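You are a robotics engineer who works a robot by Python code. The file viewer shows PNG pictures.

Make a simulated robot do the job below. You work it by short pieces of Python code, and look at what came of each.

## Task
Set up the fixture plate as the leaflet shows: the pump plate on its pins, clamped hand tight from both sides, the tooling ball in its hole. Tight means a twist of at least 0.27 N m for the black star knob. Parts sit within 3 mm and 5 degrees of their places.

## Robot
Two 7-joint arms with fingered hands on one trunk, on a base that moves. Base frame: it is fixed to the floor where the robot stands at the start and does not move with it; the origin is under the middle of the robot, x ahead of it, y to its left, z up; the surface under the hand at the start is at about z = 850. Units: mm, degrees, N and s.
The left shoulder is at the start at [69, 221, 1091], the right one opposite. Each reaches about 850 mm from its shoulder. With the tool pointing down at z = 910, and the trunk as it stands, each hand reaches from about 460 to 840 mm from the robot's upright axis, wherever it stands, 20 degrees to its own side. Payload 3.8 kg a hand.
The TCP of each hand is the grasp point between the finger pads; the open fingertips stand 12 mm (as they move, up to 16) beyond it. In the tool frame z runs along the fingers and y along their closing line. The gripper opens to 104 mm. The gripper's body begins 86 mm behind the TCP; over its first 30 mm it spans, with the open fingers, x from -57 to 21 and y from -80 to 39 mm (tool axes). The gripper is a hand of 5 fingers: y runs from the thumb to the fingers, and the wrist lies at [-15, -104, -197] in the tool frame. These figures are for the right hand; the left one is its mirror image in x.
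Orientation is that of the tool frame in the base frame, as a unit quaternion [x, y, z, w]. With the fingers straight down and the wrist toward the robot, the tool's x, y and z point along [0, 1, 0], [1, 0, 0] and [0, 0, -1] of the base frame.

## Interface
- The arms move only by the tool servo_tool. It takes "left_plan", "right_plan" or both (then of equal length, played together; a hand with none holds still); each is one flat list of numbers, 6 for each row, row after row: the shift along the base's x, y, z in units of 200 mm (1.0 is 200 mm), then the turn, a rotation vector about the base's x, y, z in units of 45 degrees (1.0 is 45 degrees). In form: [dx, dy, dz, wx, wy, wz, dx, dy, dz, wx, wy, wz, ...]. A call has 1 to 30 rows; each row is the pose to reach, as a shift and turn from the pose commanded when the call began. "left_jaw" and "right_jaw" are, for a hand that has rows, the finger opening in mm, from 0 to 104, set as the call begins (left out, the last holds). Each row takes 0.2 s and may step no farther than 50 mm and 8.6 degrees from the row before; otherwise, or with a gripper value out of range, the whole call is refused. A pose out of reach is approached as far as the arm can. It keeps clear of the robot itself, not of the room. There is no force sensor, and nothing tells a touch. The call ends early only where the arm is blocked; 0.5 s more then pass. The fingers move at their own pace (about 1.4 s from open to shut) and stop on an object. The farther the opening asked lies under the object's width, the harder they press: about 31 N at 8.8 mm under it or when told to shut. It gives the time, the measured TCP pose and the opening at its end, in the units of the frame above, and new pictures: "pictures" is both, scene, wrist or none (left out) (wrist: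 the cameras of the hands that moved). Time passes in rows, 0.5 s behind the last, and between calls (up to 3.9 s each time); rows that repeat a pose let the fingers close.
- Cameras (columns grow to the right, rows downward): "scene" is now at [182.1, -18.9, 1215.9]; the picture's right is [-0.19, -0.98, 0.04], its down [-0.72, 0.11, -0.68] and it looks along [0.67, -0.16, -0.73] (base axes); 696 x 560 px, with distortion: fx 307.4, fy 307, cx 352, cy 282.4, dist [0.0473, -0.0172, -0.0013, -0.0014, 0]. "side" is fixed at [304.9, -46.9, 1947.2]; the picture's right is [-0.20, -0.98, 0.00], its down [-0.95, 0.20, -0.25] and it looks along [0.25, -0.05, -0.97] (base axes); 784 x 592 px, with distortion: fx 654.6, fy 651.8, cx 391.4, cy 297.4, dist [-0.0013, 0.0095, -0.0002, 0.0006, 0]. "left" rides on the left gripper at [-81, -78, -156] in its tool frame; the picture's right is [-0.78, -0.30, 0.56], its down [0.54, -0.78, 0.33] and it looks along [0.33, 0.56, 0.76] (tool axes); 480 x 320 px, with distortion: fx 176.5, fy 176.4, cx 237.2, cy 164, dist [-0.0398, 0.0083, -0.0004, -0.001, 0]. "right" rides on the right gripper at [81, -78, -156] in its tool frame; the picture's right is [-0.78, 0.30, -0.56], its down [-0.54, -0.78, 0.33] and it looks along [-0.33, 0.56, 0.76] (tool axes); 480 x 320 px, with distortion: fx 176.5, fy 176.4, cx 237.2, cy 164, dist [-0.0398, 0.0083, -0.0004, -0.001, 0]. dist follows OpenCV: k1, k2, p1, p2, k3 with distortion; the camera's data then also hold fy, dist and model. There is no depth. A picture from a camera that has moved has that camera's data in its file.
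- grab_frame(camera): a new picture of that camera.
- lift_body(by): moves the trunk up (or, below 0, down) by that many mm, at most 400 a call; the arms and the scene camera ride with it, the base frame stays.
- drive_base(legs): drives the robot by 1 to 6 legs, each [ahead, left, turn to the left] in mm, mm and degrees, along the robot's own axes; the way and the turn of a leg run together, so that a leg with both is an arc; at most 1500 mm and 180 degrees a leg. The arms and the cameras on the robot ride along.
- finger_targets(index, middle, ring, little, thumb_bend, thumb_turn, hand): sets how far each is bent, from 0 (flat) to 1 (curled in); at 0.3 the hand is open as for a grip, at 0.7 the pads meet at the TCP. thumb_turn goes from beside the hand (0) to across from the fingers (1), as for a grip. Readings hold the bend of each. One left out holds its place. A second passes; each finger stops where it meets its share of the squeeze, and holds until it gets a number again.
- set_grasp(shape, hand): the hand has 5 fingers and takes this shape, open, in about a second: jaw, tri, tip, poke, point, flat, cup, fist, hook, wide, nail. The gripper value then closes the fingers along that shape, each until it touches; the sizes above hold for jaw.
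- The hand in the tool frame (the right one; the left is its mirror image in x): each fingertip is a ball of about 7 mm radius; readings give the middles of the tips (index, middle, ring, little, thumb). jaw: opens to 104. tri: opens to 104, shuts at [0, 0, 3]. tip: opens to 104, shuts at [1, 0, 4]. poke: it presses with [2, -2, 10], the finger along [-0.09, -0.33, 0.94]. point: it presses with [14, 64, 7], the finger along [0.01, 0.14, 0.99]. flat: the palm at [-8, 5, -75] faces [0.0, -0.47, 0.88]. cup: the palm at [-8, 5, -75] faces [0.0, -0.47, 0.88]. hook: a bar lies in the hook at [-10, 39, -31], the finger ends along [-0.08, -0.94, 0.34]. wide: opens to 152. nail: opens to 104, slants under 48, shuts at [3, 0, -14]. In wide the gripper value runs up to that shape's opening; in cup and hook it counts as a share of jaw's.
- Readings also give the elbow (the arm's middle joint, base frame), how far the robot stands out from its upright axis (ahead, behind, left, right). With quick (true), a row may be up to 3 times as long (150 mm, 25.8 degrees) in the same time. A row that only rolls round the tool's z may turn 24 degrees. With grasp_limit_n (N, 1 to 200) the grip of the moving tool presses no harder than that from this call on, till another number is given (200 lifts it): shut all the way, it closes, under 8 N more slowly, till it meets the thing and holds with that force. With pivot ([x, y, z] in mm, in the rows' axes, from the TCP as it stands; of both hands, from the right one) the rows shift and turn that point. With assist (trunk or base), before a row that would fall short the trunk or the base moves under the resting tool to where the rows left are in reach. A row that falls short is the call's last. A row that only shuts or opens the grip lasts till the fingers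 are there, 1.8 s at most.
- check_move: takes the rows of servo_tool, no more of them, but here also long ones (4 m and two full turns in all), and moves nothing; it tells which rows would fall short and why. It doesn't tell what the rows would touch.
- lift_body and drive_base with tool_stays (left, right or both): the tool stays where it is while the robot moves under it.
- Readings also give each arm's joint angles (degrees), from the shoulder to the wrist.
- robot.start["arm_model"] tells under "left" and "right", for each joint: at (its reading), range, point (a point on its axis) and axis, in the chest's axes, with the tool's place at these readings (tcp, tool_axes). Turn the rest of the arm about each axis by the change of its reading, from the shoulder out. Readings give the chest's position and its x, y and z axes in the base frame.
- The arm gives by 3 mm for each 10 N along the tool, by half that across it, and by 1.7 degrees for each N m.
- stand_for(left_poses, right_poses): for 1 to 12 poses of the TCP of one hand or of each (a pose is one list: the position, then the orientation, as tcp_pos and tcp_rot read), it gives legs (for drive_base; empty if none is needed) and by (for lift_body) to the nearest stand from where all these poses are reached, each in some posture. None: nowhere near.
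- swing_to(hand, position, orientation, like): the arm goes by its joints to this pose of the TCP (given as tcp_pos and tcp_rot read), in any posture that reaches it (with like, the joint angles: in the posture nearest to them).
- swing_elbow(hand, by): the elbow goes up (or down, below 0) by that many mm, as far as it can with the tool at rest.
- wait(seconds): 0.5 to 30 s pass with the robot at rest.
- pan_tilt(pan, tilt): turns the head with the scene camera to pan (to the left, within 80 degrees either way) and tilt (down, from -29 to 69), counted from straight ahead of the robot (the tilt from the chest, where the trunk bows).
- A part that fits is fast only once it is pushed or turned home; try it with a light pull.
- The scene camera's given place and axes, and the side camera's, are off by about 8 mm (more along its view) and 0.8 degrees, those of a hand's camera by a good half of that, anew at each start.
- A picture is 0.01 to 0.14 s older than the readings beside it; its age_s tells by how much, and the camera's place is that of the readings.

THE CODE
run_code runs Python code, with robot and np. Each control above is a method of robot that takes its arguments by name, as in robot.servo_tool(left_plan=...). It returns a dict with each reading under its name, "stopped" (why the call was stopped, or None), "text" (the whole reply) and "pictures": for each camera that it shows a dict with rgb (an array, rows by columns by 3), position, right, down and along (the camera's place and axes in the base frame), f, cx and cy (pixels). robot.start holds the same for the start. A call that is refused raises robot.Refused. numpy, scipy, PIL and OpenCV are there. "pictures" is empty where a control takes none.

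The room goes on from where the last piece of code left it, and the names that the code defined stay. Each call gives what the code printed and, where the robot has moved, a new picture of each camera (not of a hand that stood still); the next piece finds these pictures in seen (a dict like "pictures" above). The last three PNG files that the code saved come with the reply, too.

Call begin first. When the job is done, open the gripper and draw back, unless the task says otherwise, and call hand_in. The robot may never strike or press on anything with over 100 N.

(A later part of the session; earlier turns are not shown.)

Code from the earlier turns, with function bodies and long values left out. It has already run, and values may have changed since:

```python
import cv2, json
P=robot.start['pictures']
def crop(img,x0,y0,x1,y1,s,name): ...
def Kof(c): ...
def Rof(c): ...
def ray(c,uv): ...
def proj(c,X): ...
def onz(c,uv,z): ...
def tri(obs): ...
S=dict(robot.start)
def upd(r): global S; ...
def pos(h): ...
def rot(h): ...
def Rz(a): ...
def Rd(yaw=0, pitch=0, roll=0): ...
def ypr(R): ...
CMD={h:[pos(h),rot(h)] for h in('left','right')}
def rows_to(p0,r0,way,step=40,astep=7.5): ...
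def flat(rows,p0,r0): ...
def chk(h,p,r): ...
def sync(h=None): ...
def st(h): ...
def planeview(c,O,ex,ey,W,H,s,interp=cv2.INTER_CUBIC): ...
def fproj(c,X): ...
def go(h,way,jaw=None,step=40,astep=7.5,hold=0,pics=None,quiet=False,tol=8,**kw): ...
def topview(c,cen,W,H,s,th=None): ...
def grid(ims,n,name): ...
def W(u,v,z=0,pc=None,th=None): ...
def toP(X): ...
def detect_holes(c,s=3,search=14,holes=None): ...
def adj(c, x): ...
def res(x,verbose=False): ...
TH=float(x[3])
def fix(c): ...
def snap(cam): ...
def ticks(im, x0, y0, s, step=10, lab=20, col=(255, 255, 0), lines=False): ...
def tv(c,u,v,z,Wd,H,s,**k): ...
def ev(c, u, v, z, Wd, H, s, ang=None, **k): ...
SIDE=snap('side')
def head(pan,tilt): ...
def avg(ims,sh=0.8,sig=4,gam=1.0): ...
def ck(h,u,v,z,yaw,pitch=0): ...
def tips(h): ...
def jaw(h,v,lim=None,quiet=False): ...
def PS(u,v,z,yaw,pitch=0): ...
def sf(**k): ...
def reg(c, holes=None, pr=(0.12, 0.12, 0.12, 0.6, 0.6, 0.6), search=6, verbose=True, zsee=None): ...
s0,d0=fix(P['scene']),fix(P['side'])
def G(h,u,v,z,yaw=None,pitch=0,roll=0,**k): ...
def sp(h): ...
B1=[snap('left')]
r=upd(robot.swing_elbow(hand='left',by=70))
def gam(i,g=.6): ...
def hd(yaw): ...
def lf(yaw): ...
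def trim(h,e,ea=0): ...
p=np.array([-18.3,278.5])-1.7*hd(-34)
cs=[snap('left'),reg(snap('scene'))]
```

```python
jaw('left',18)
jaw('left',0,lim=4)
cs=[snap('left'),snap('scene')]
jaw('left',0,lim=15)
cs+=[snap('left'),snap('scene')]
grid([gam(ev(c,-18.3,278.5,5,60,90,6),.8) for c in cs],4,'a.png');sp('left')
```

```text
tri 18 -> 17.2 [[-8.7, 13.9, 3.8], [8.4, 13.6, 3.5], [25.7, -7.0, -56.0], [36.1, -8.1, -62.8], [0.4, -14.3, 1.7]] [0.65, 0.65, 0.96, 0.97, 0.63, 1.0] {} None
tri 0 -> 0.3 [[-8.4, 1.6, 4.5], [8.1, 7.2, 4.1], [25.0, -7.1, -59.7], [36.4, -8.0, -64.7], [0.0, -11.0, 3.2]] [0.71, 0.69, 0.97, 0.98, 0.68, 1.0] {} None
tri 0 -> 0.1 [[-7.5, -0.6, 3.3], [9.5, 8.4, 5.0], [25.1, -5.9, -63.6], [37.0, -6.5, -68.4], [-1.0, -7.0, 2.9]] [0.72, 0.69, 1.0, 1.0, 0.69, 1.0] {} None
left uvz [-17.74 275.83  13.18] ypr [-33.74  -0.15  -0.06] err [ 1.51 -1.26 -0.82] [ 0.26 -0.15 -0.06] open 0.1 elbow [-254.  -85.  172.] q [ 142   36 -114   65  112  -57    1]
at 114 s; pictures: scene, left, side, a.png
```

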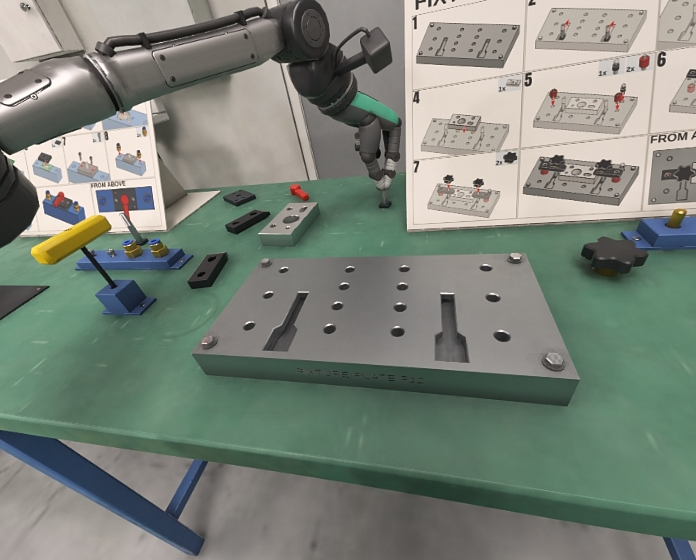

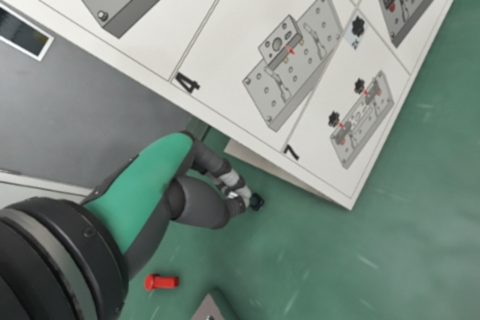

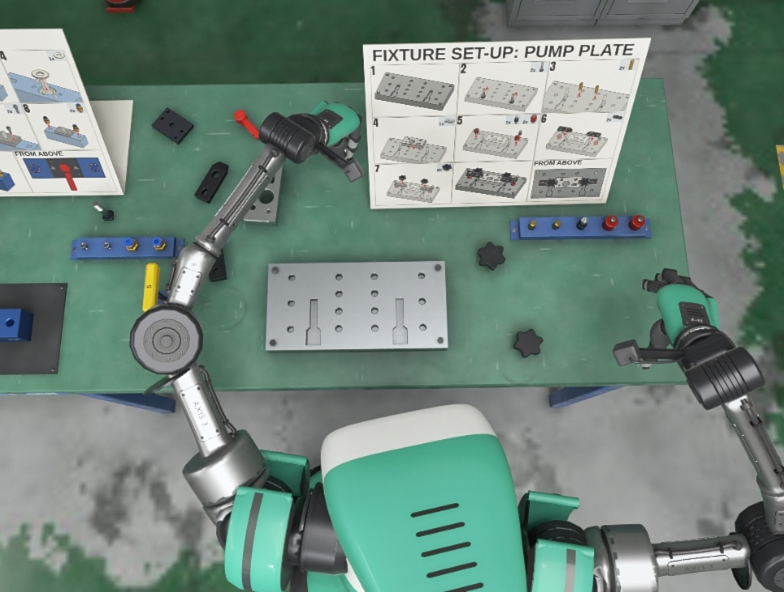

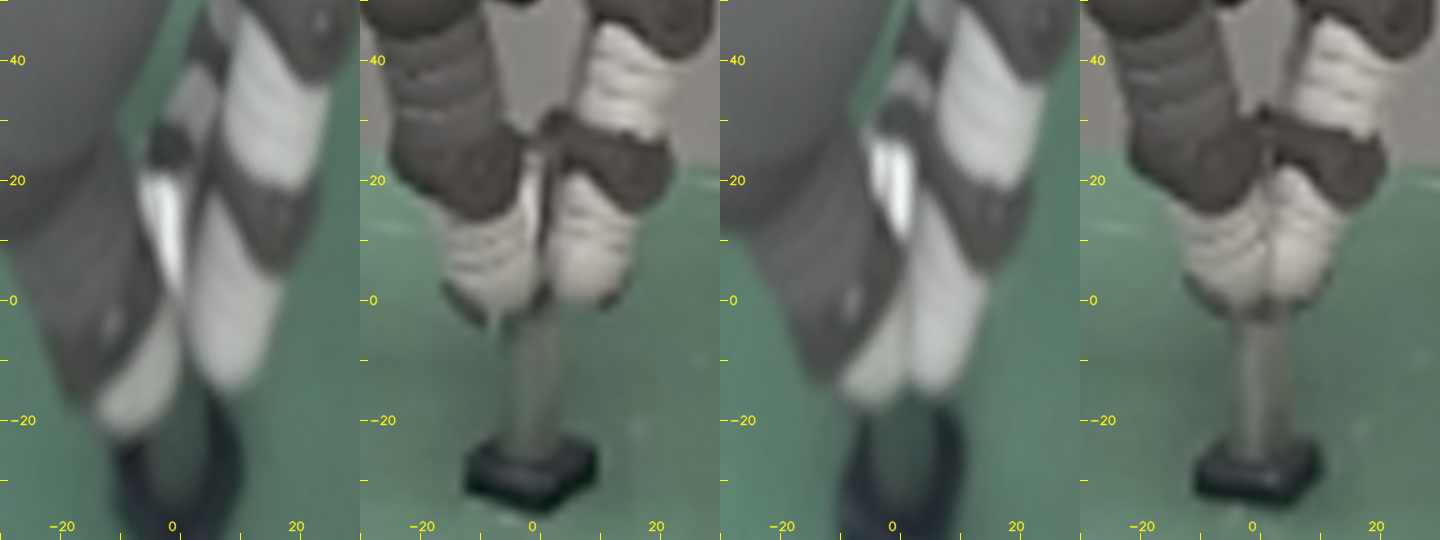

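```python
jaw('left',12,lim=4)
jaw('left',30)
G('left',*p,14,-34,hold=1)
cs=[snap('left'),reg(snap('scene')),snap('side')]
G('left',*(p+[-25,0]),60,-34-25,step=20) if False else None
grid([gam(ev(c,-18.3,278.5,0,40,80,8)) for c in cs[:2]]+[gam(tv(c,-18.3,278.5,-26.5,40,80,8)) for c in cs],5,'a.png')
```

```text
tri 12 -> 14.4 [[-8.7, 14.6, 4.1], [9.4, 13.2, 4.2], [25.2, -7.6, -57.1], [37.0, -8.0, -63.1], [0.4, -14.2, 3.1]] [0.64, 0.65, 0.96, 0.97, 0.64, 1.0] {} None
tri 30 -> 28.9 [[-8.3, 21.9, 4.7], [9.5, 21.3, 4.5], [25.0, -7.5, -54.3], [37.6, -9.5, -62.0], [0.2, -23.0, 3.6]] [0.58, 0.58, 0.95, 0.96, 0.58, 1.0] {} None
left uvz [-17.84 275.82  13.08] ypr [-33.74  -0.15  -0.06] err [ 1.41 -1.27 -0.92] [ 0.26 -0.15 -0.06] open 29.3 elbow [-254.  -85.  172.] q [ 142   36 -114   65  112  -57    1]
reg scene 14 rms 0.05 plate seen off by [0.08 0.23] cam shift [0.55 0.04 0.34]
at 117 s; pictures: scene, left, side, a.png
```

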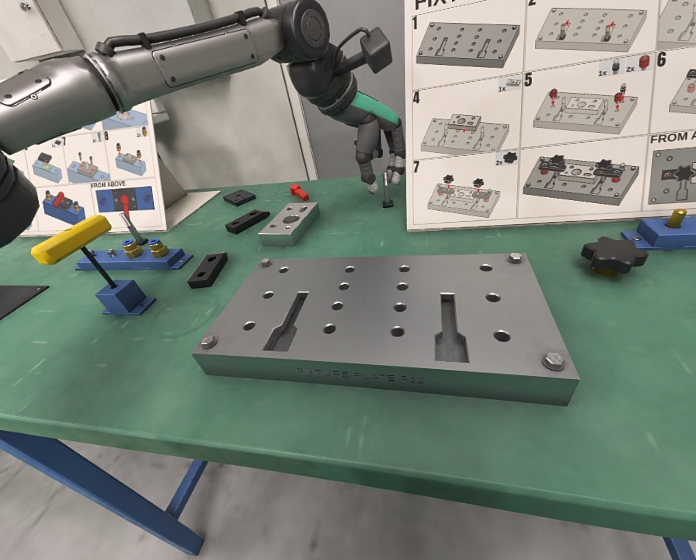

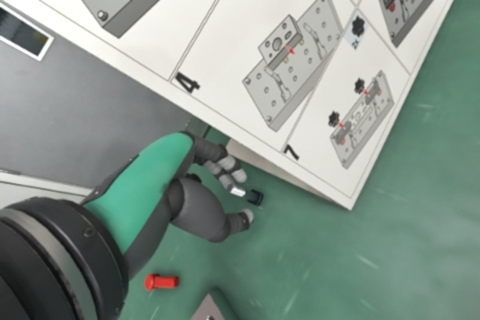

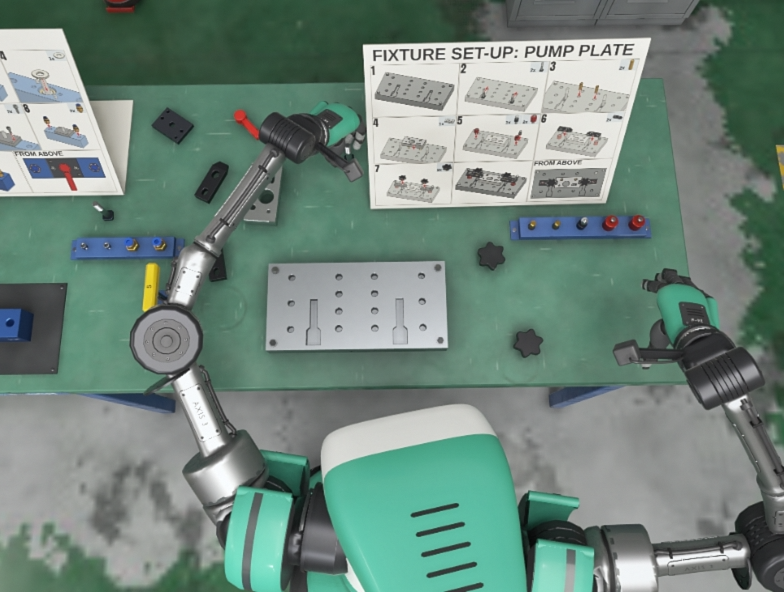

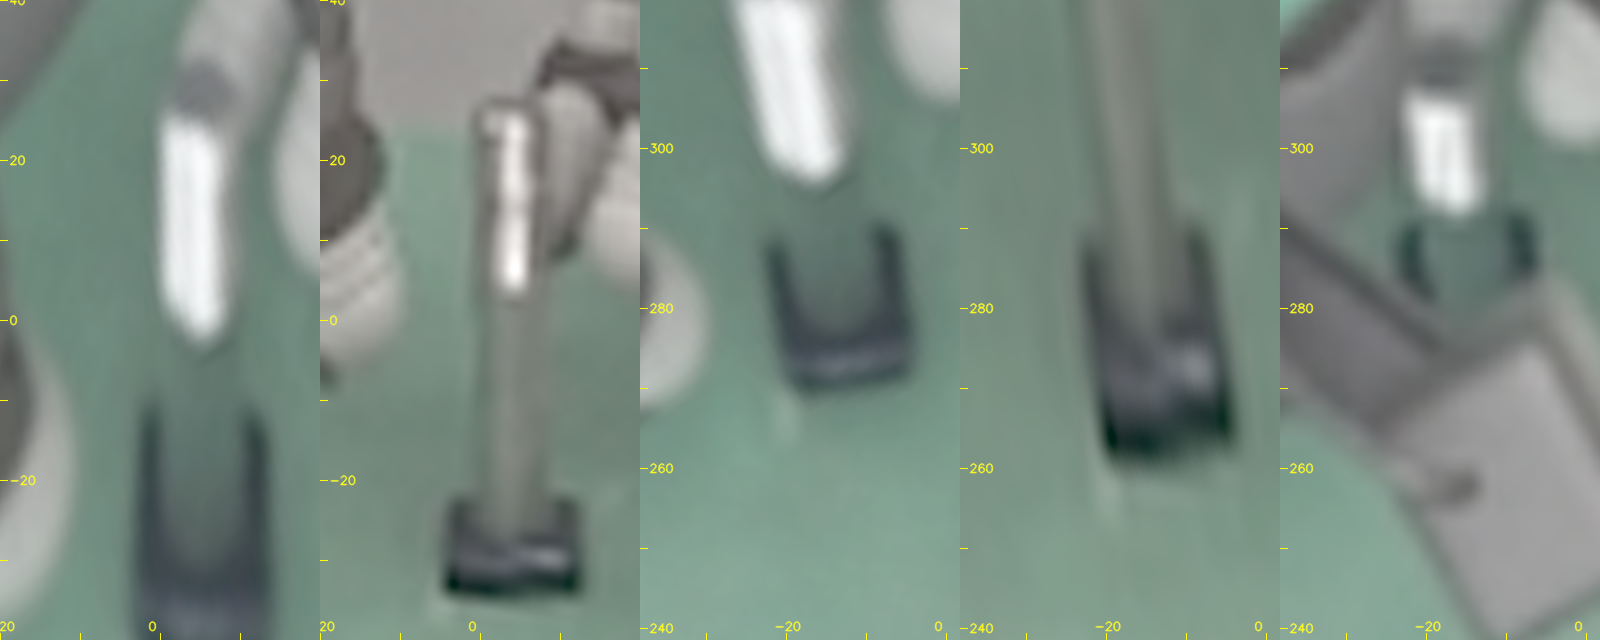

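```python
jaw('left',40,lim=200)
G('left',*p,70,-34,step=20)
G('left',-40,250,75,-34)
def wait(t=0.5): return upd(robot.wait(seconds=t))
def show(h): 
    t=tips(h);print('   ',S[h+'_shape'],'open',S[h+'_opening'],'I',t[0],'M',t[1],'T',t[4],S[h+'_bend'])
for shp in['tip','tri']:
    upd(robot.set_grasp(shape=shp,hand='left'))
    for v in(24,18,14,10,6,2):
        jaw('left',v,quiet=True);print(v,end='');show('left');wait(1);show('left')
    jaw('left',40,quiet=True)
```

```text
tri 40 -> 38.9 [[-8.6, 27.3, 3.6], [8.9, 27.7, 3.8], [25.0, -7.5, -54.3], [37.6, -9.5, -62.0], [-0.2, -27.9, 2.7]] [0.54, 0.54, 0.95, 0.96, 0.54, 1.0] {} None
left uvz [-17.38 277.73  69.28] ypr [-33.74  -0.19  -0.17] err [ 1.87  0.64 -0.72] [ 0.26 -0.19 -0.17] open 39.2 elbow [-235.  -86.  195.] q [ 145   32 -111   58  115  -64   -2]
left uvz [-37.4  249.36  74.58] ypr [-33.59   0.11  -0.04] err [ 2.6  -0.64 -0.42] [ 0.41  0.11 -0.04] open 39.2 elbow [-273. -104.  194.] q [ 148   40 -112   68  112  -64    2]
24    tip open 21.6 I [ 0.2 18.3  3.8] M [  9.   -4.  -46.6] T [  0.  -19.    2.5] [0.6, 0.93, 0.95, 0.96, 0.62, 1.0]
    tip open 23.5 I [ 0.2 18.3  3.8] M [  9.   -4.  -46.6] T [ -0.6 -19.7   3.1] [0.6, 0.93, 0.95, 0.96, 0.61, 1.0]
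18    tip open 19.0 I [-0.2 16.4  4.3] M [  9.   -4.3 -46.1] T [  0.5 -17.1   3.4] [0.63, 0.93, 0.95, 0.96, 0.63, 1.0]
    tip open 18.6 I [-0.2 16.4  4.3] M [  9.   -4.3 -46.1] T [  0.5 -17.1   3.4] [0.63, 0.93, 0.95, 0.96, 0.63, 1.0]
14    tip open 13.3 I [-1.1  8.6  1.4] M [  7.7  -4.2 -48.2] T [-0.1 -7.6  1.7] [0.7, 0.94, 0.96, 0.97, 0.65, 1.0]
    tip open 13.1 I [-0.5 13.2  3.5] M [  8.6  -4.1 -47.3] T [ -0.2 -14.5   3.3] [0.63, 0.93, 0.95, 0.96, 0.65, 1.0]
10    tip open 9.3 I [-1.8  5.8  3.7] M [  8.9  -3.8 -48.9] T [-0.1 -7.9  0.8] [0.71, 0.94, 0.96, 0.97, 0.65, 1.0]
    tip open 9.6 I [-1.1 11.3  4.4] M [  9.3  -3.9 -47.5] T [  0.4 -13.1   2.9] [0.66, 0.93, 0.95, 0.96, 0.67, 1.0]
6    tip open 9.4 I [-2.6  6.4  2.4] M [  9.3  -2.4 -49.1] T [-0.7 -4.9  1.3] [0.71, 0.94, 0.97, 0.98, 0.67, 1.0]
    tip open 7.5 I [-1.3  9.8  4. ] M [  8.4  -4.  -46.8] T [ -0.1 -10.3   3. ] [0.67, 0.93, 0.95, 0.96, 0.67, 1.0]
2    tip open 0.1 I [-2.  4.  4.] M [  9.3  -4.5 -49.1] T [ 0.5 -5.5  3.2] [0.7, 0.94, 0.96, 0.97, 0.7, 1.0]
    tip open 0.1 I [-2.8 -3.4  1.1] M [  8.8  -3.6 -49.6] T [7.  1.3 1.6] [0.72, 0.95, 0.96, 0.97, 0.7, 1.0]
24    tri open 24.3 I [-8.2 18.   2.9] M [ 9.5 17.6  3.8] T [ -0.7 -18.1   1.7] [0.62, 0.62, 0.95, 0.97, 0.6, 1.0]
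    tri open 25.0 I [-8.5 19.2  4. ] M [ 9.1 18.9  3.5] T [  0.2 -19.2   3.2] [0.61, 0.61, 0.95, 0.96, 0.6, 1.0]
18    tri open 16.4 I [-9.  15.5  4. ] M [ 8.6 16.6  3.5] T [  0.2 -16.1   2.5] [0.63, 0.63, 0.95, 0.96, 0.64, 1.0]
    tri open 17.6 I [-9.  15.5  4. ] M [ 8.6 16.6  3.5] T [ -0.4 -17.    2.5] [0.63, 0.63, 0.95, 0.96, 0.64, 1.0]
14    tri open 15.0 I [-8.2 10.7  2.3] M [ 9.1 11.8  2.1] T [-1.3 -5.   0.4] [0.69, 0.68, 0.97, 0.98, 0.65, 1.0]
    tri open 14.5 I [-8.8 14.2  3.9] M [ 9.6 14.   3.7] T [  0.1 -14.9   3.6] [0.64, 0.65, 0.95, 0.96, 0.64, 1.0]
10    tri open 10.9 I [-9.4 12.3  4.3] M [ 9.3 12.4  3.9] T [  0.  -12.3   2.3] [0.66, 0.66, 0.95, 0.96, 0.66, 1.0]
    tri open 10.9 I [-9.4 12.3  4.3] M [ 9.3 12.4  3.9] T [ -0.2 -11.8   2.9] [0.66, 0.66, 0.95, 0.96, 0.66, 1.0]
6    tri open 5.4 I [-8.9  9.   3.9] M [8.8 9.3 3.4] T [-1.1 -8.5  2.8] [0.68, 0.69, 0.95, 0.96, 0.68, 1.0]
    tri open 6.6 I [-8.9  9.   3.9] M [9.3 9.3 2.8] T [  0.1 -11.1   2.7] [0.68, 0.68, 0.95, 0.96, 0.68, 1.0]
2    tri open 0.0 I [-9.   2.7  4.4] M [8.8 2.2 2.4] T [ 0.8 -0.2  1.6] [0.71, 0.72, 0.97, 0.98, 0.72, 1.0]
    tri open 0.0 I [-9.   2.7  4.4] M [10.3  1.1  2.2] T [0.1 1.7 0.1] [0.71, 0.72, 1.0, 1.0, 0.75, 1.0]
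at 149 s; pictures: scene, left, side
```

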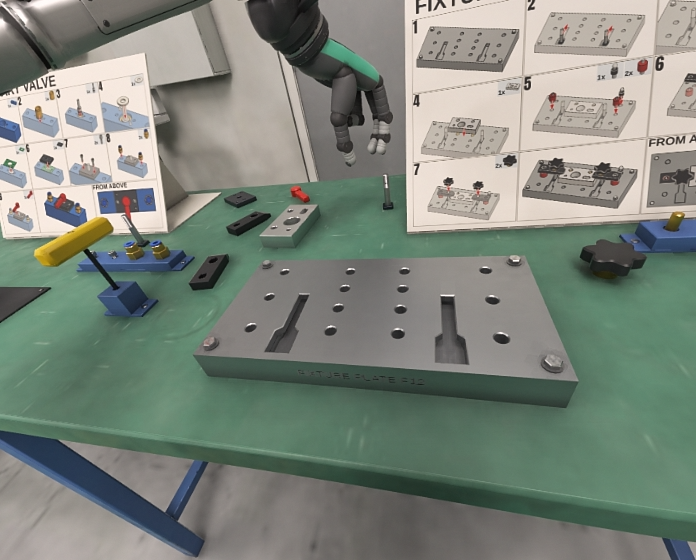

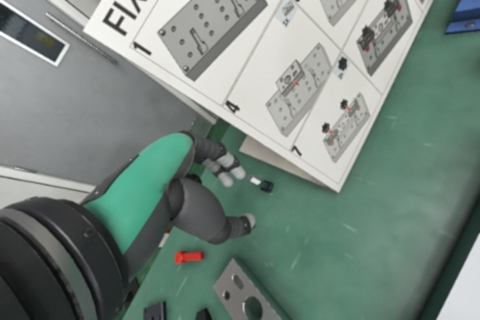

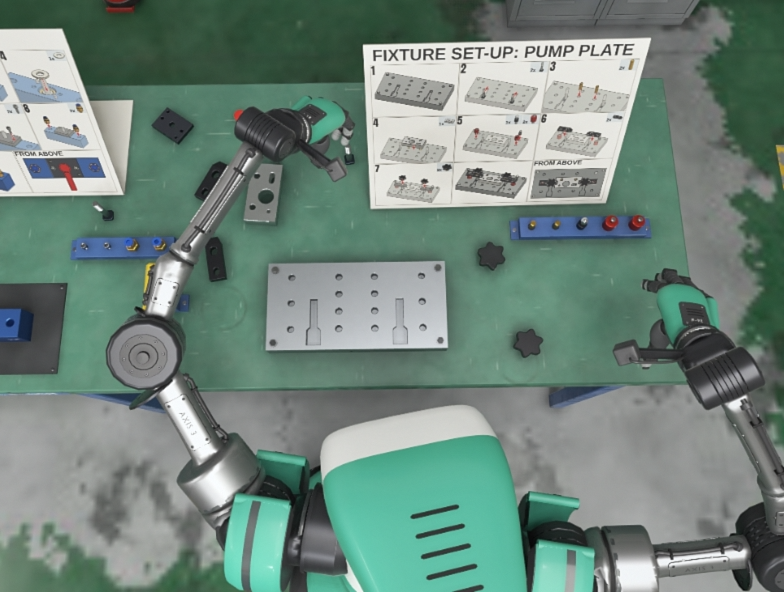

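```python
upd(robot.set_grasp(shape='tip',hand='left'));jaw('left',34)
trim('left',[1.8,-0.4,-0.6],0.3)
def mark(im,cx,cy,r,col=(255,0,0)):
    cv2.circle(im,(int(cx*16),int(cy*16)),int(r*16),col,1,cv2.LINE_AA,4)
def zoom(c,X,half=30,s=10,pts=(),lines=(),g=.8):
    u,v=fproj(c,X)[0];x0,y0=int(round(u))-half,int(round(v))-half
    M=np.array([[s,0,-x0*s],[0,s,-y0*s]],float)
    im=gam(cv2.warpAffine(c['rgb'],M,(2*half*s,2*half*s),flags=cv2.INTER_CUBIC),g)
    for q in pts:
        a=fproj(c,q[0])[0];e=np.cross(q[0]-c['position'],c['down']);e/=np.linalg.norm(e)
        rr=np.linalg.norm(fproj(c,q[0]+e*q[1])[0]-a)
        mark(im,(a[0]-x0)*s,(a[1]-y0)*s,rr*s,q[2] if len(q)>2 else (255,0,0))
    for L in lines:
        a=(fproj(c,L)-[x0,y0])*s
        cv2.polylines(im,[np.round(a*16).astype(np.int32)],False,(255,255,0),1,cv2.LINE_AA,4)
    return im
def T2W(h,t): return pos(h)+rot(h).apply(t)
def sq(u,v,z,a,b,yaw): 
    q=np.array([[a,b],[-a,b],[-a,-b],[a,-b],[a,b]])/2;q=Rz(yaw).apply(np.c_[q,np.zeros(5)]);return W(u+q[:,0],v+q[:,1],z)
def circ(u,v,z,r):
    t=np.linspace(0,2*np.pi,33);return W(u+r*np.cos(t),v+r*np.sin(t),z)
b=np.array([-13.8,281.3])
G('left',*b,50,-20)
cs=[snap('left'),reg(snap('scene'))]
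tp=[(T2W('left',tips('left')[i]),7) for i in(0,4)]
grid([zoom(c,W(*b,15),34,11,tp,[sq(*b,-26.5,17,17,10),circ(*b,26,4)]) for c in cs],2,'a.png')
```

```text
tip 34 -> 29.7 [[0.2, 23.9, 4.1], [9.4, -4.0, -46.9], [25.1, -8.0, -56.2], [36.7, -7.7, -62.2], [-0.2, -25.0, 2.5]] [0.57, 0.93, 0.95, 0.96, 0.58, 1.0] {} None
left uvz [-15.36 281.06  49.78] ypr [-19.9    0.33   0.34] err [-1.56 -0.24 -0.22] [0.1  0.33 0.34] open 33.3 elbow [-235.  -91.  202.] q [ 148   31 -118   64  108  -60   19]
reg scene 14 rms 0.04 plate seen off by [-0.09  0.06] cam shift [ 0.55 -0.14  0.19]
at 153 s; pictures: scene, left, side, a.png
```

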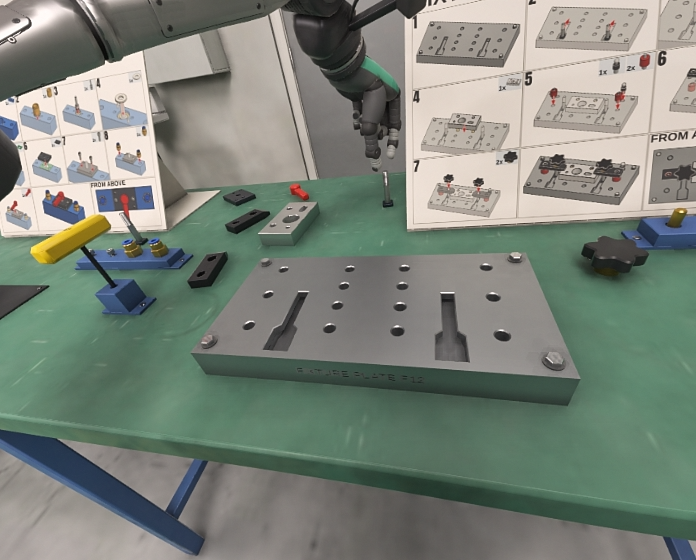

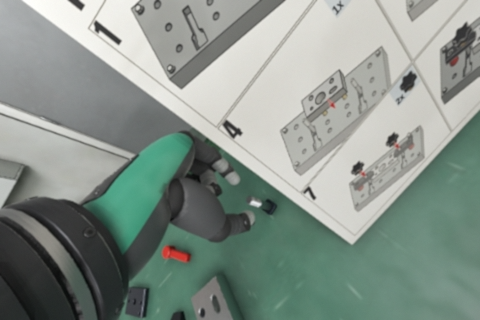

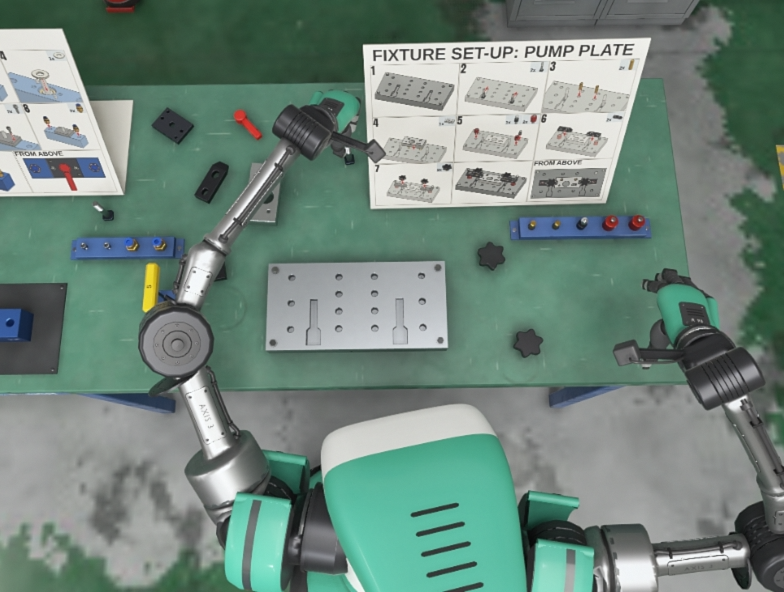

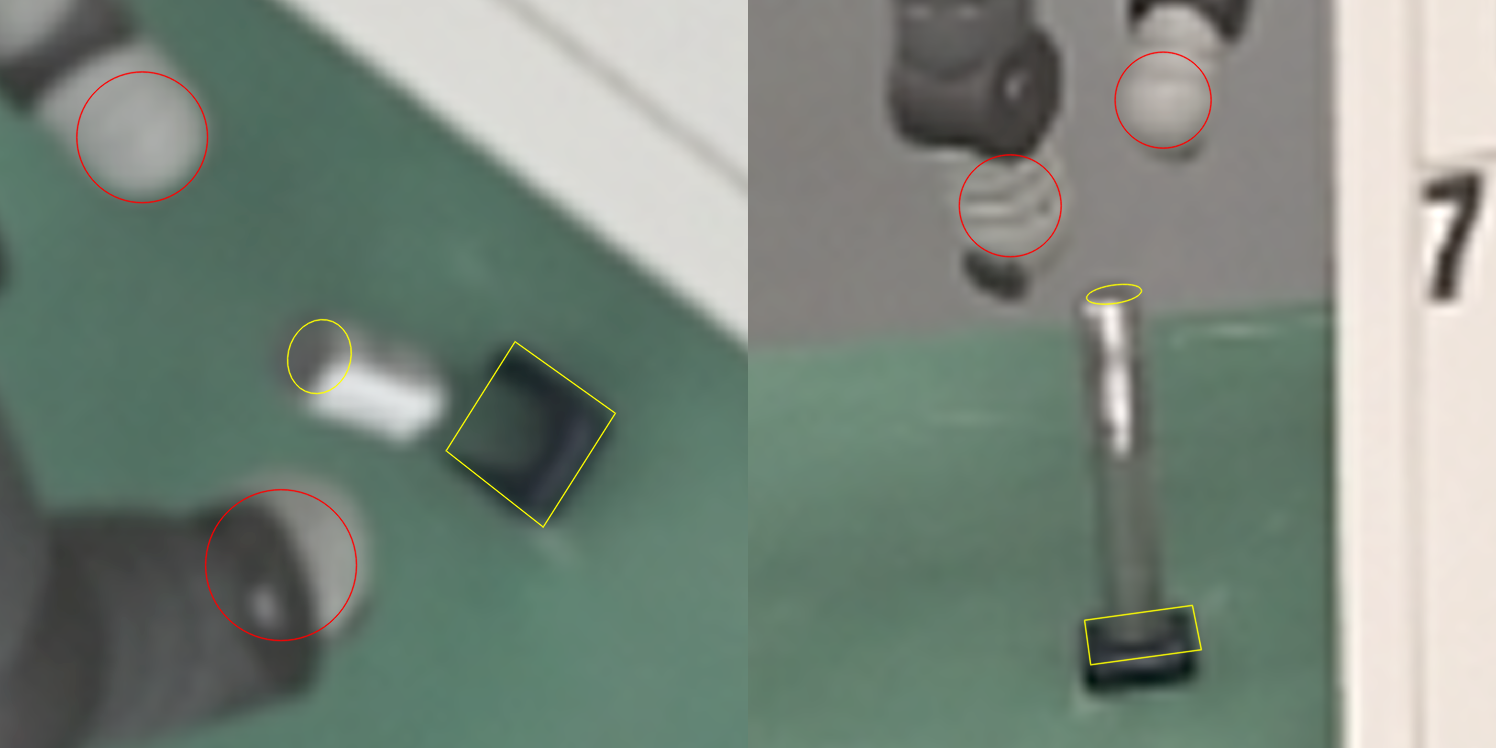

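```python
def fine(h,u,v,z,yaw=None,n=3,tol=0.6,gain=0.8,zfix=True,**k):
    G(h,u,v,z,yaw,**k);t=np.array([u,v,z],float)
    for i in range(n):
        e=toP(pos(h))-t
        if not zfix: e[2]=0
        if np.abs(e).max()<tol: break
        trim(h,e*gain);G(h,u,v,z,hold=1)
b=np.array([-14.3,281.0]);p=b+0.8*lf(-20)
fine('left',*p,15,-20,step=12)
cs=[snap('left'),snap('scene')]
jaw('left',0,lim=6);wait(1);show('left')
cs+=[snap('left'),snap('scene')]
grid([zoom(c,W(*b,0),30,7,[],[sq(*b,-26.5,16,16,10),circ(*b,26,4)]) for c in cs],4,'a.png')
```

```text
left uvz [-15.08 281.73  14.68] ypr [-20.06  -0.14   0.21] err [-0.03  0.45 -0.32] [-0.06 -0.14  0.21] open 33.3 elbow [-245.  -90.  188.] q [ 146   33 -119   68  106  -57   21]
tip 0 -> 5.3 [[-0.8, 11.2, 4.3], [9.1, -2.4, -52.6], [24.5, -7.1, -60.6], [35.2, -8.1, -66.5], [-0.2, -9.0, 2.8]] [0.67, 0.96, 0.98, 1.0, 0.69, 1.0] {} None
    tip open 5.3 I [-0.8 11.2  4.3] M [  8.2  -1.7 -57.7] T [-0.2 -9.   2.8] [0.67, 1.0, 1.0, 1.0, 0.69, 1.0]
at 157 s; pictures: scene, left, side, a.png
```

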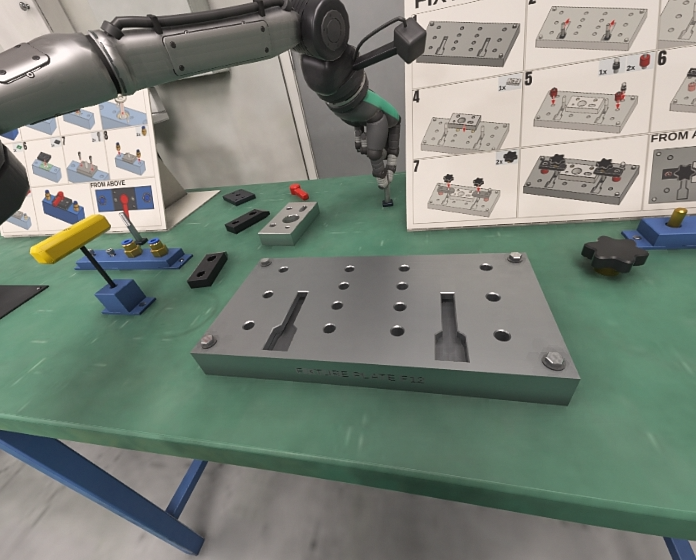

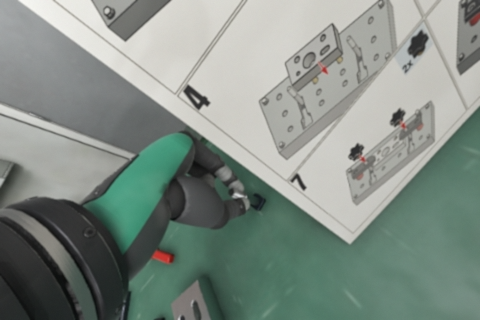

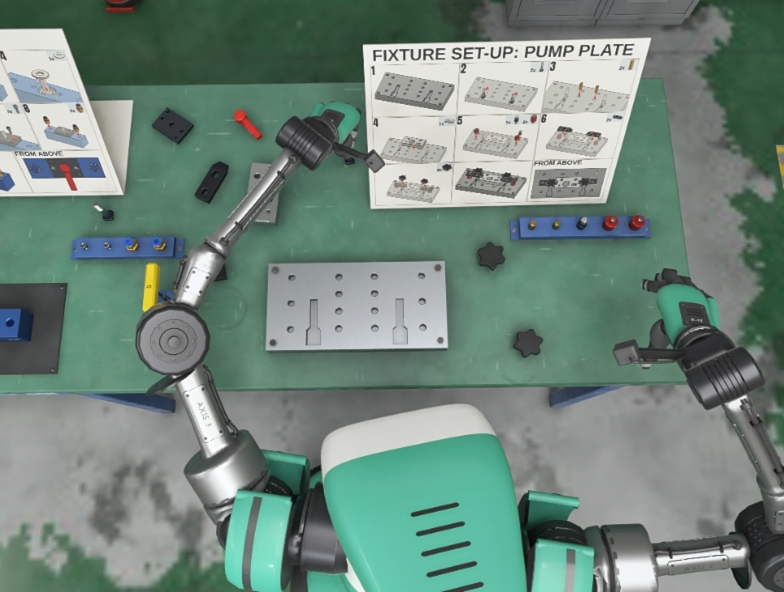

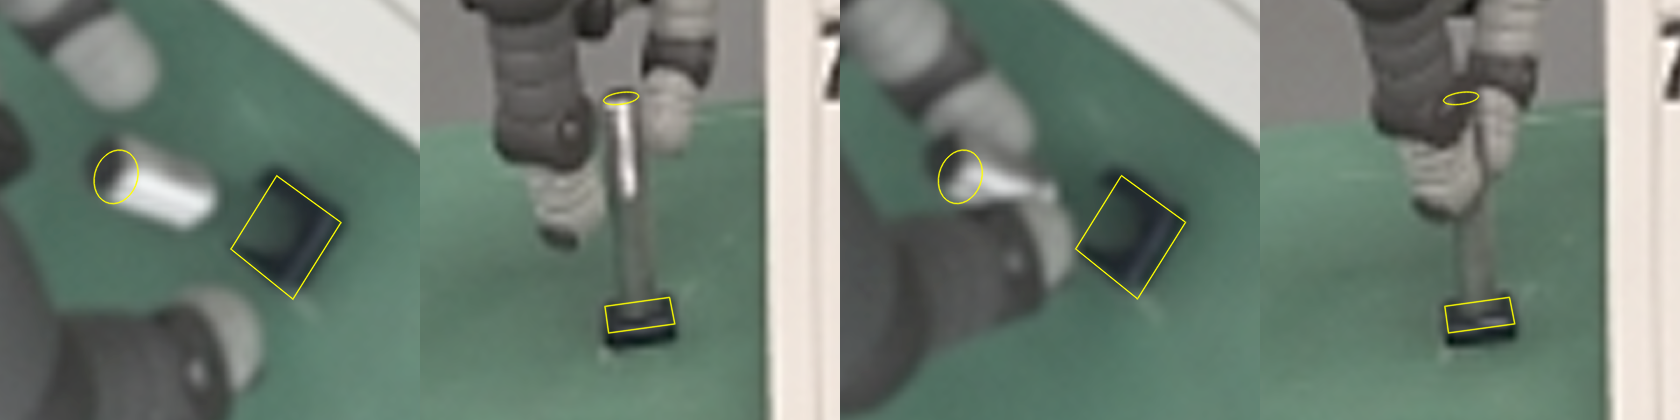

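```python
jaw('left',0,lim=10);show('left')
cs=[snap('left'),snap('scene')]
G('left',*p,25,step=4);show('left')
cs+=[snap('left'),snap('scene')]
grid([zoom(c,W(*b,0),30,7,[],[sq(*b,-26.5+dz,16,16,10),circ(*b,26+dz,4)]) for c,dz in zip(cs,[0,0,10,10])],4,'a.png')
```

```text
tip 0 -> 5.3 [[-0.8, 11.2, 4.3], [9.4, -1.5, -59.0], [23.9, -4.2, -64.6], [37.3, -4.8, -70.2], [-0.1, -7.9, 3.2]] [0.66, 1.0, 1.0, 1.0, 0.69, 1.0] {} None
    tip open 5.3 I [-0.8 11.2  4.3] M [  9.4  -1.5 -59. ] T [-0.1 -7.9  3.2] [0.66, 1.0, 1.0, 1.0, 0.69, 1.0]
left uvz [-14.19 280.77  25.18] ypr [-20.06  -0.24   0.27] err [ 0.86 -0.5   0.18] [-0.06 -0.24  0.27] open 4.4 elbow [-242.  -91.  197.] q [ 146   33 -119   67  107  -57   20]
    tip open 4.4 I [-2.  11.   3.3] M [  9.4  -1.5 -59. ] T [-0.1 -7.9  3.2] [0.66, 1.0, 1.0, 1.0, 0.69, 1.0]
at 159 s; pictures: scene, left, side, a.png
```

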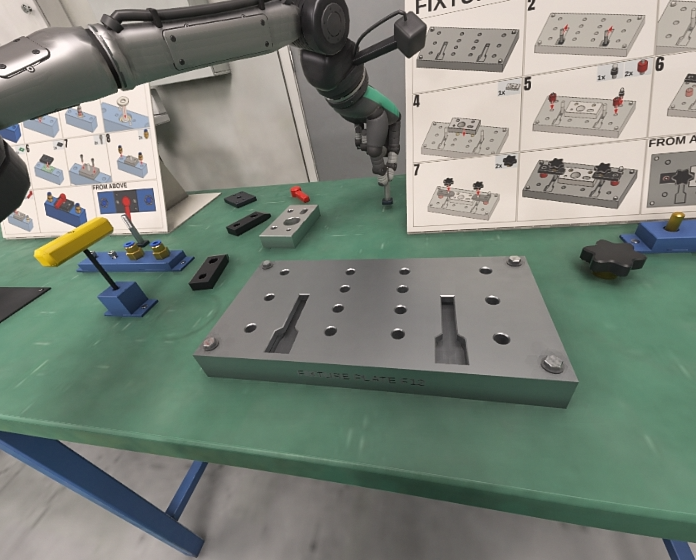

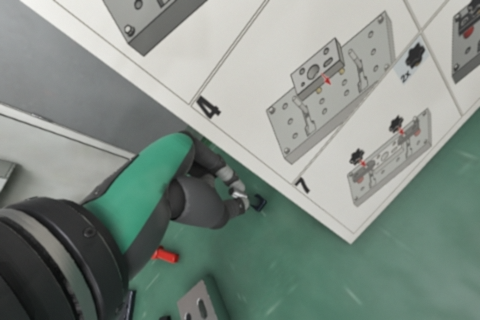

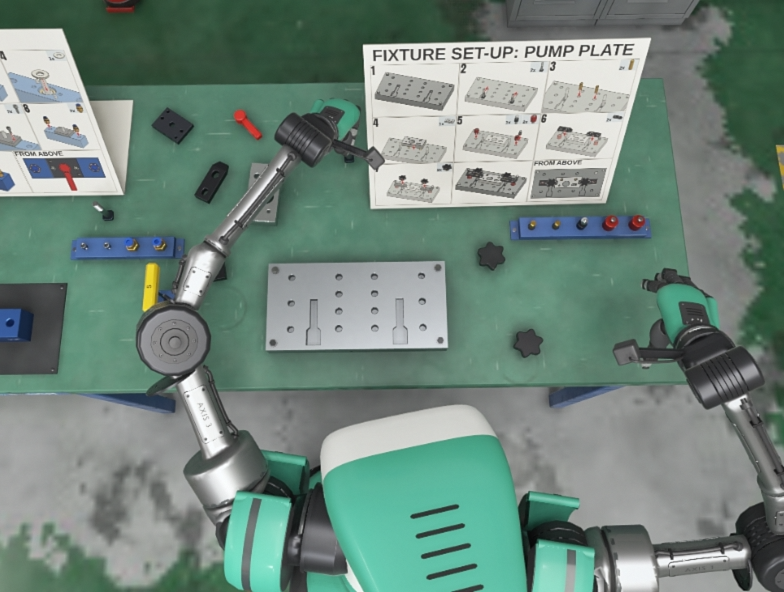

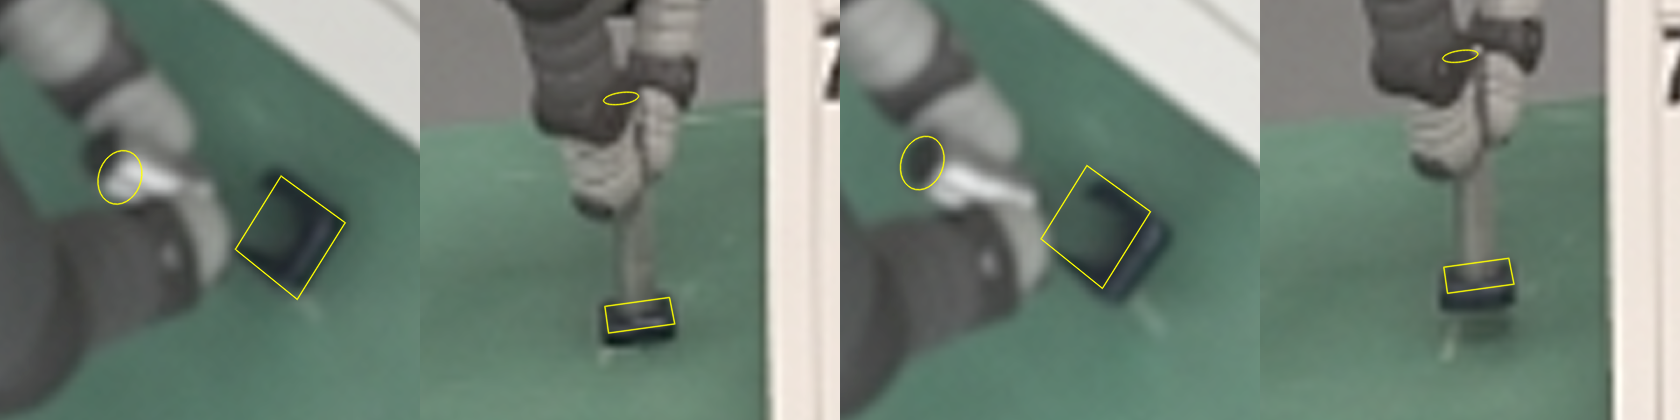

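```python
G('left',*p,85,step=12)
G('left',-20,150,85,-25,step=25);show('left')
G('left',72,-40,70,-30,step=25);show('left')
print(st('right'),toP(pos('right')))
ck('right',300,-40,60,60);ck('right',260,-20,50,30);ck('right',260,-20,50,30,30)
```

```text
left uvz [-15.39 281.77  84.68] ypr [-20.06  -0.14   0.21] err [-0.34  0.49 -0.32] [-0.06 -0.14  0.21] open 4.4 elbow [-223.  -91.  208.] q [ 148   29 -114   58  109  -65   16]
left uvz [-19.74 150.22  84.58] ypr [-25.03   0.46   0.15] err [ 0.26  0.22 -0.42] [-0.03  0.46  0.15] open 4.4 elbow [-327. -136.  186.] q [ 152   52 -103   98   97  -72   32]
    tip open 4.4 I [-2.  11.   3.3] M [  9.4  -1.5 -59. ] T [-0.8 -8.3  2.6] [0.66, 1.0, 1.0, 1.0, 0.69, 1.0]
left uvz [ 72.1  -40.23  69.28] ypr [-30.21   0.05   0.1 ] err [ 0.1  -0.23 -0.72] [-0.21  0.05  0.1 ] open 4.4 elbow [-313. -134.  191.] q [150  49 -85 127  97 -82  61]
    tip open 4.4 I [-0.6  9.7  3.9] M [  9.4  -1.5 -59. ] T [-2.  -9.8  2.6] [0.67, 1.0, 1.0, 1.0, 0.7, 1.0]
right [ 428.8 -446.1 1019.4] ypr [-19.95   0.16   0.03] open 103.8 cmd-err [ 0.4 -1.5  2.2] [0.03 0.16 0.09] q [148.6, 76.3, -76.1, 115.7, 94.5, -100.5, 39.7] [430.16 -66.55 138.58]
right (300, -40, 60, 60, 0) [ 478.86 -323.05  940.82] every row is in reach
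right (260, -20, 50, 30, 0) [ 505.88 -287.42  930.82] every row is in reach
right (260, -20, 50, 30, 30) [ 505.88 -287.42  930.82] every row is in reach
at 165 s; pictures: scene, left, side
```

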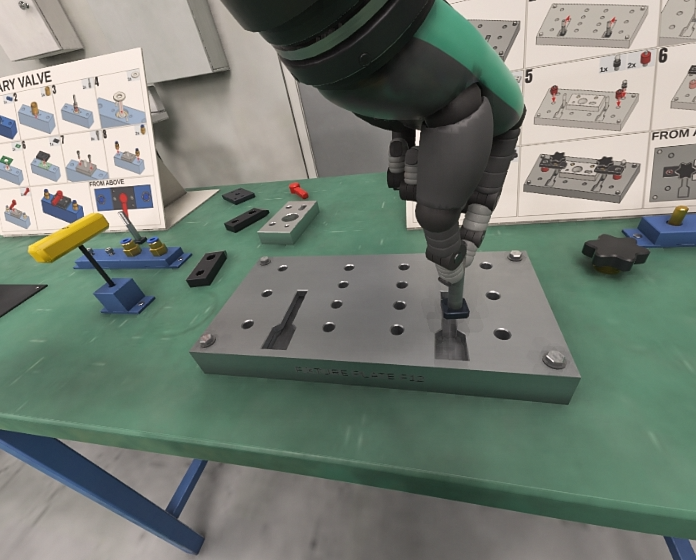

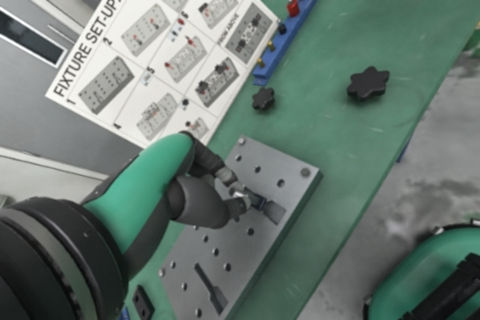

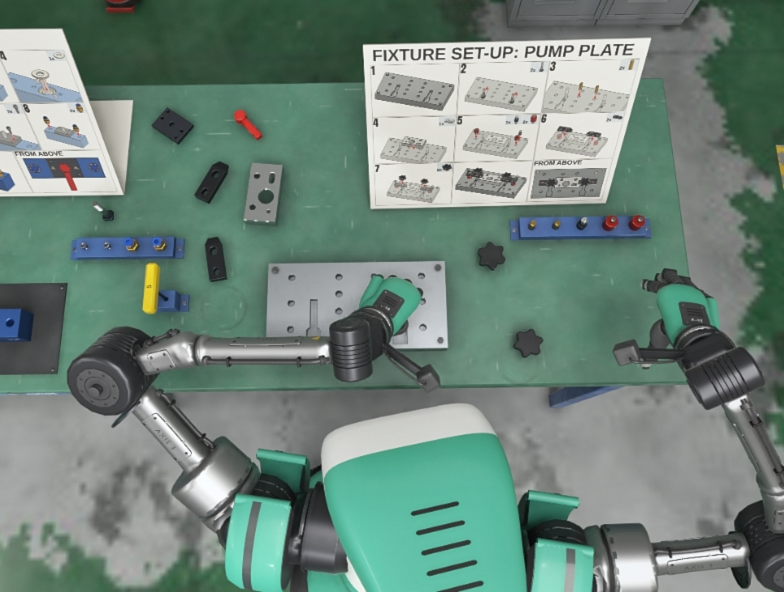

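```python
c1=reg(snap('scene'));c2=reg(snap('left'))
pp=toP(T2W('left',(tips('left')[0]+tips('left')[4])/2));print('pinch',pp)
def slot(u,z=0): return W(u+np.array([-12.5,12.5,12.5,6.8,6.8,-6.8,-6.8,-12.5,-12.5]),np.array([-68,-68,-44,-38,11,11,-38,-44,-68.]),z)
grid([zoom(c1,W(72,-42,25),50,8,[],[sq(72,-40,28,16,16,0),sq(72,-40,23,16,16,0),slot(72)]),zoom(c2,W(72,-42,25),33,12,[],[sq(72,-40,28,16,16,0),slot(72)])],2,'a.png')
c0=reg(B1[2])
grid([gam(tv(c0,72,-25,0,50,100,8)),gam(tv(SIDE,72,-25,0,50,100,8),1),gam(ev(c0,72,-44,-5,50,50,12,ang=0)),],3,'b.png')
print(toP(c1['position']),toP(c2['position']))
```

```text
reg scene 14 rms 0.06 plate seen off by [0.04 0.04] cam shift [0.26 0.18 0.35]
reg left 12 rms 0.14 plate seen off by [-1.28 -1.05] cam shift [ 0.66 -0.06 -0.75]
pinch [ 73.19 -40.92  66.03]
reg scene 14 rms 0.05 plate seen off by [0.12 0.2 ] cam shift [0.43 0.13 0.26]
[  56.65 -217.64  191.53] [ 103.2  -151.77  226.4 ]
at 165 s; pictures: a.png, b.png
```

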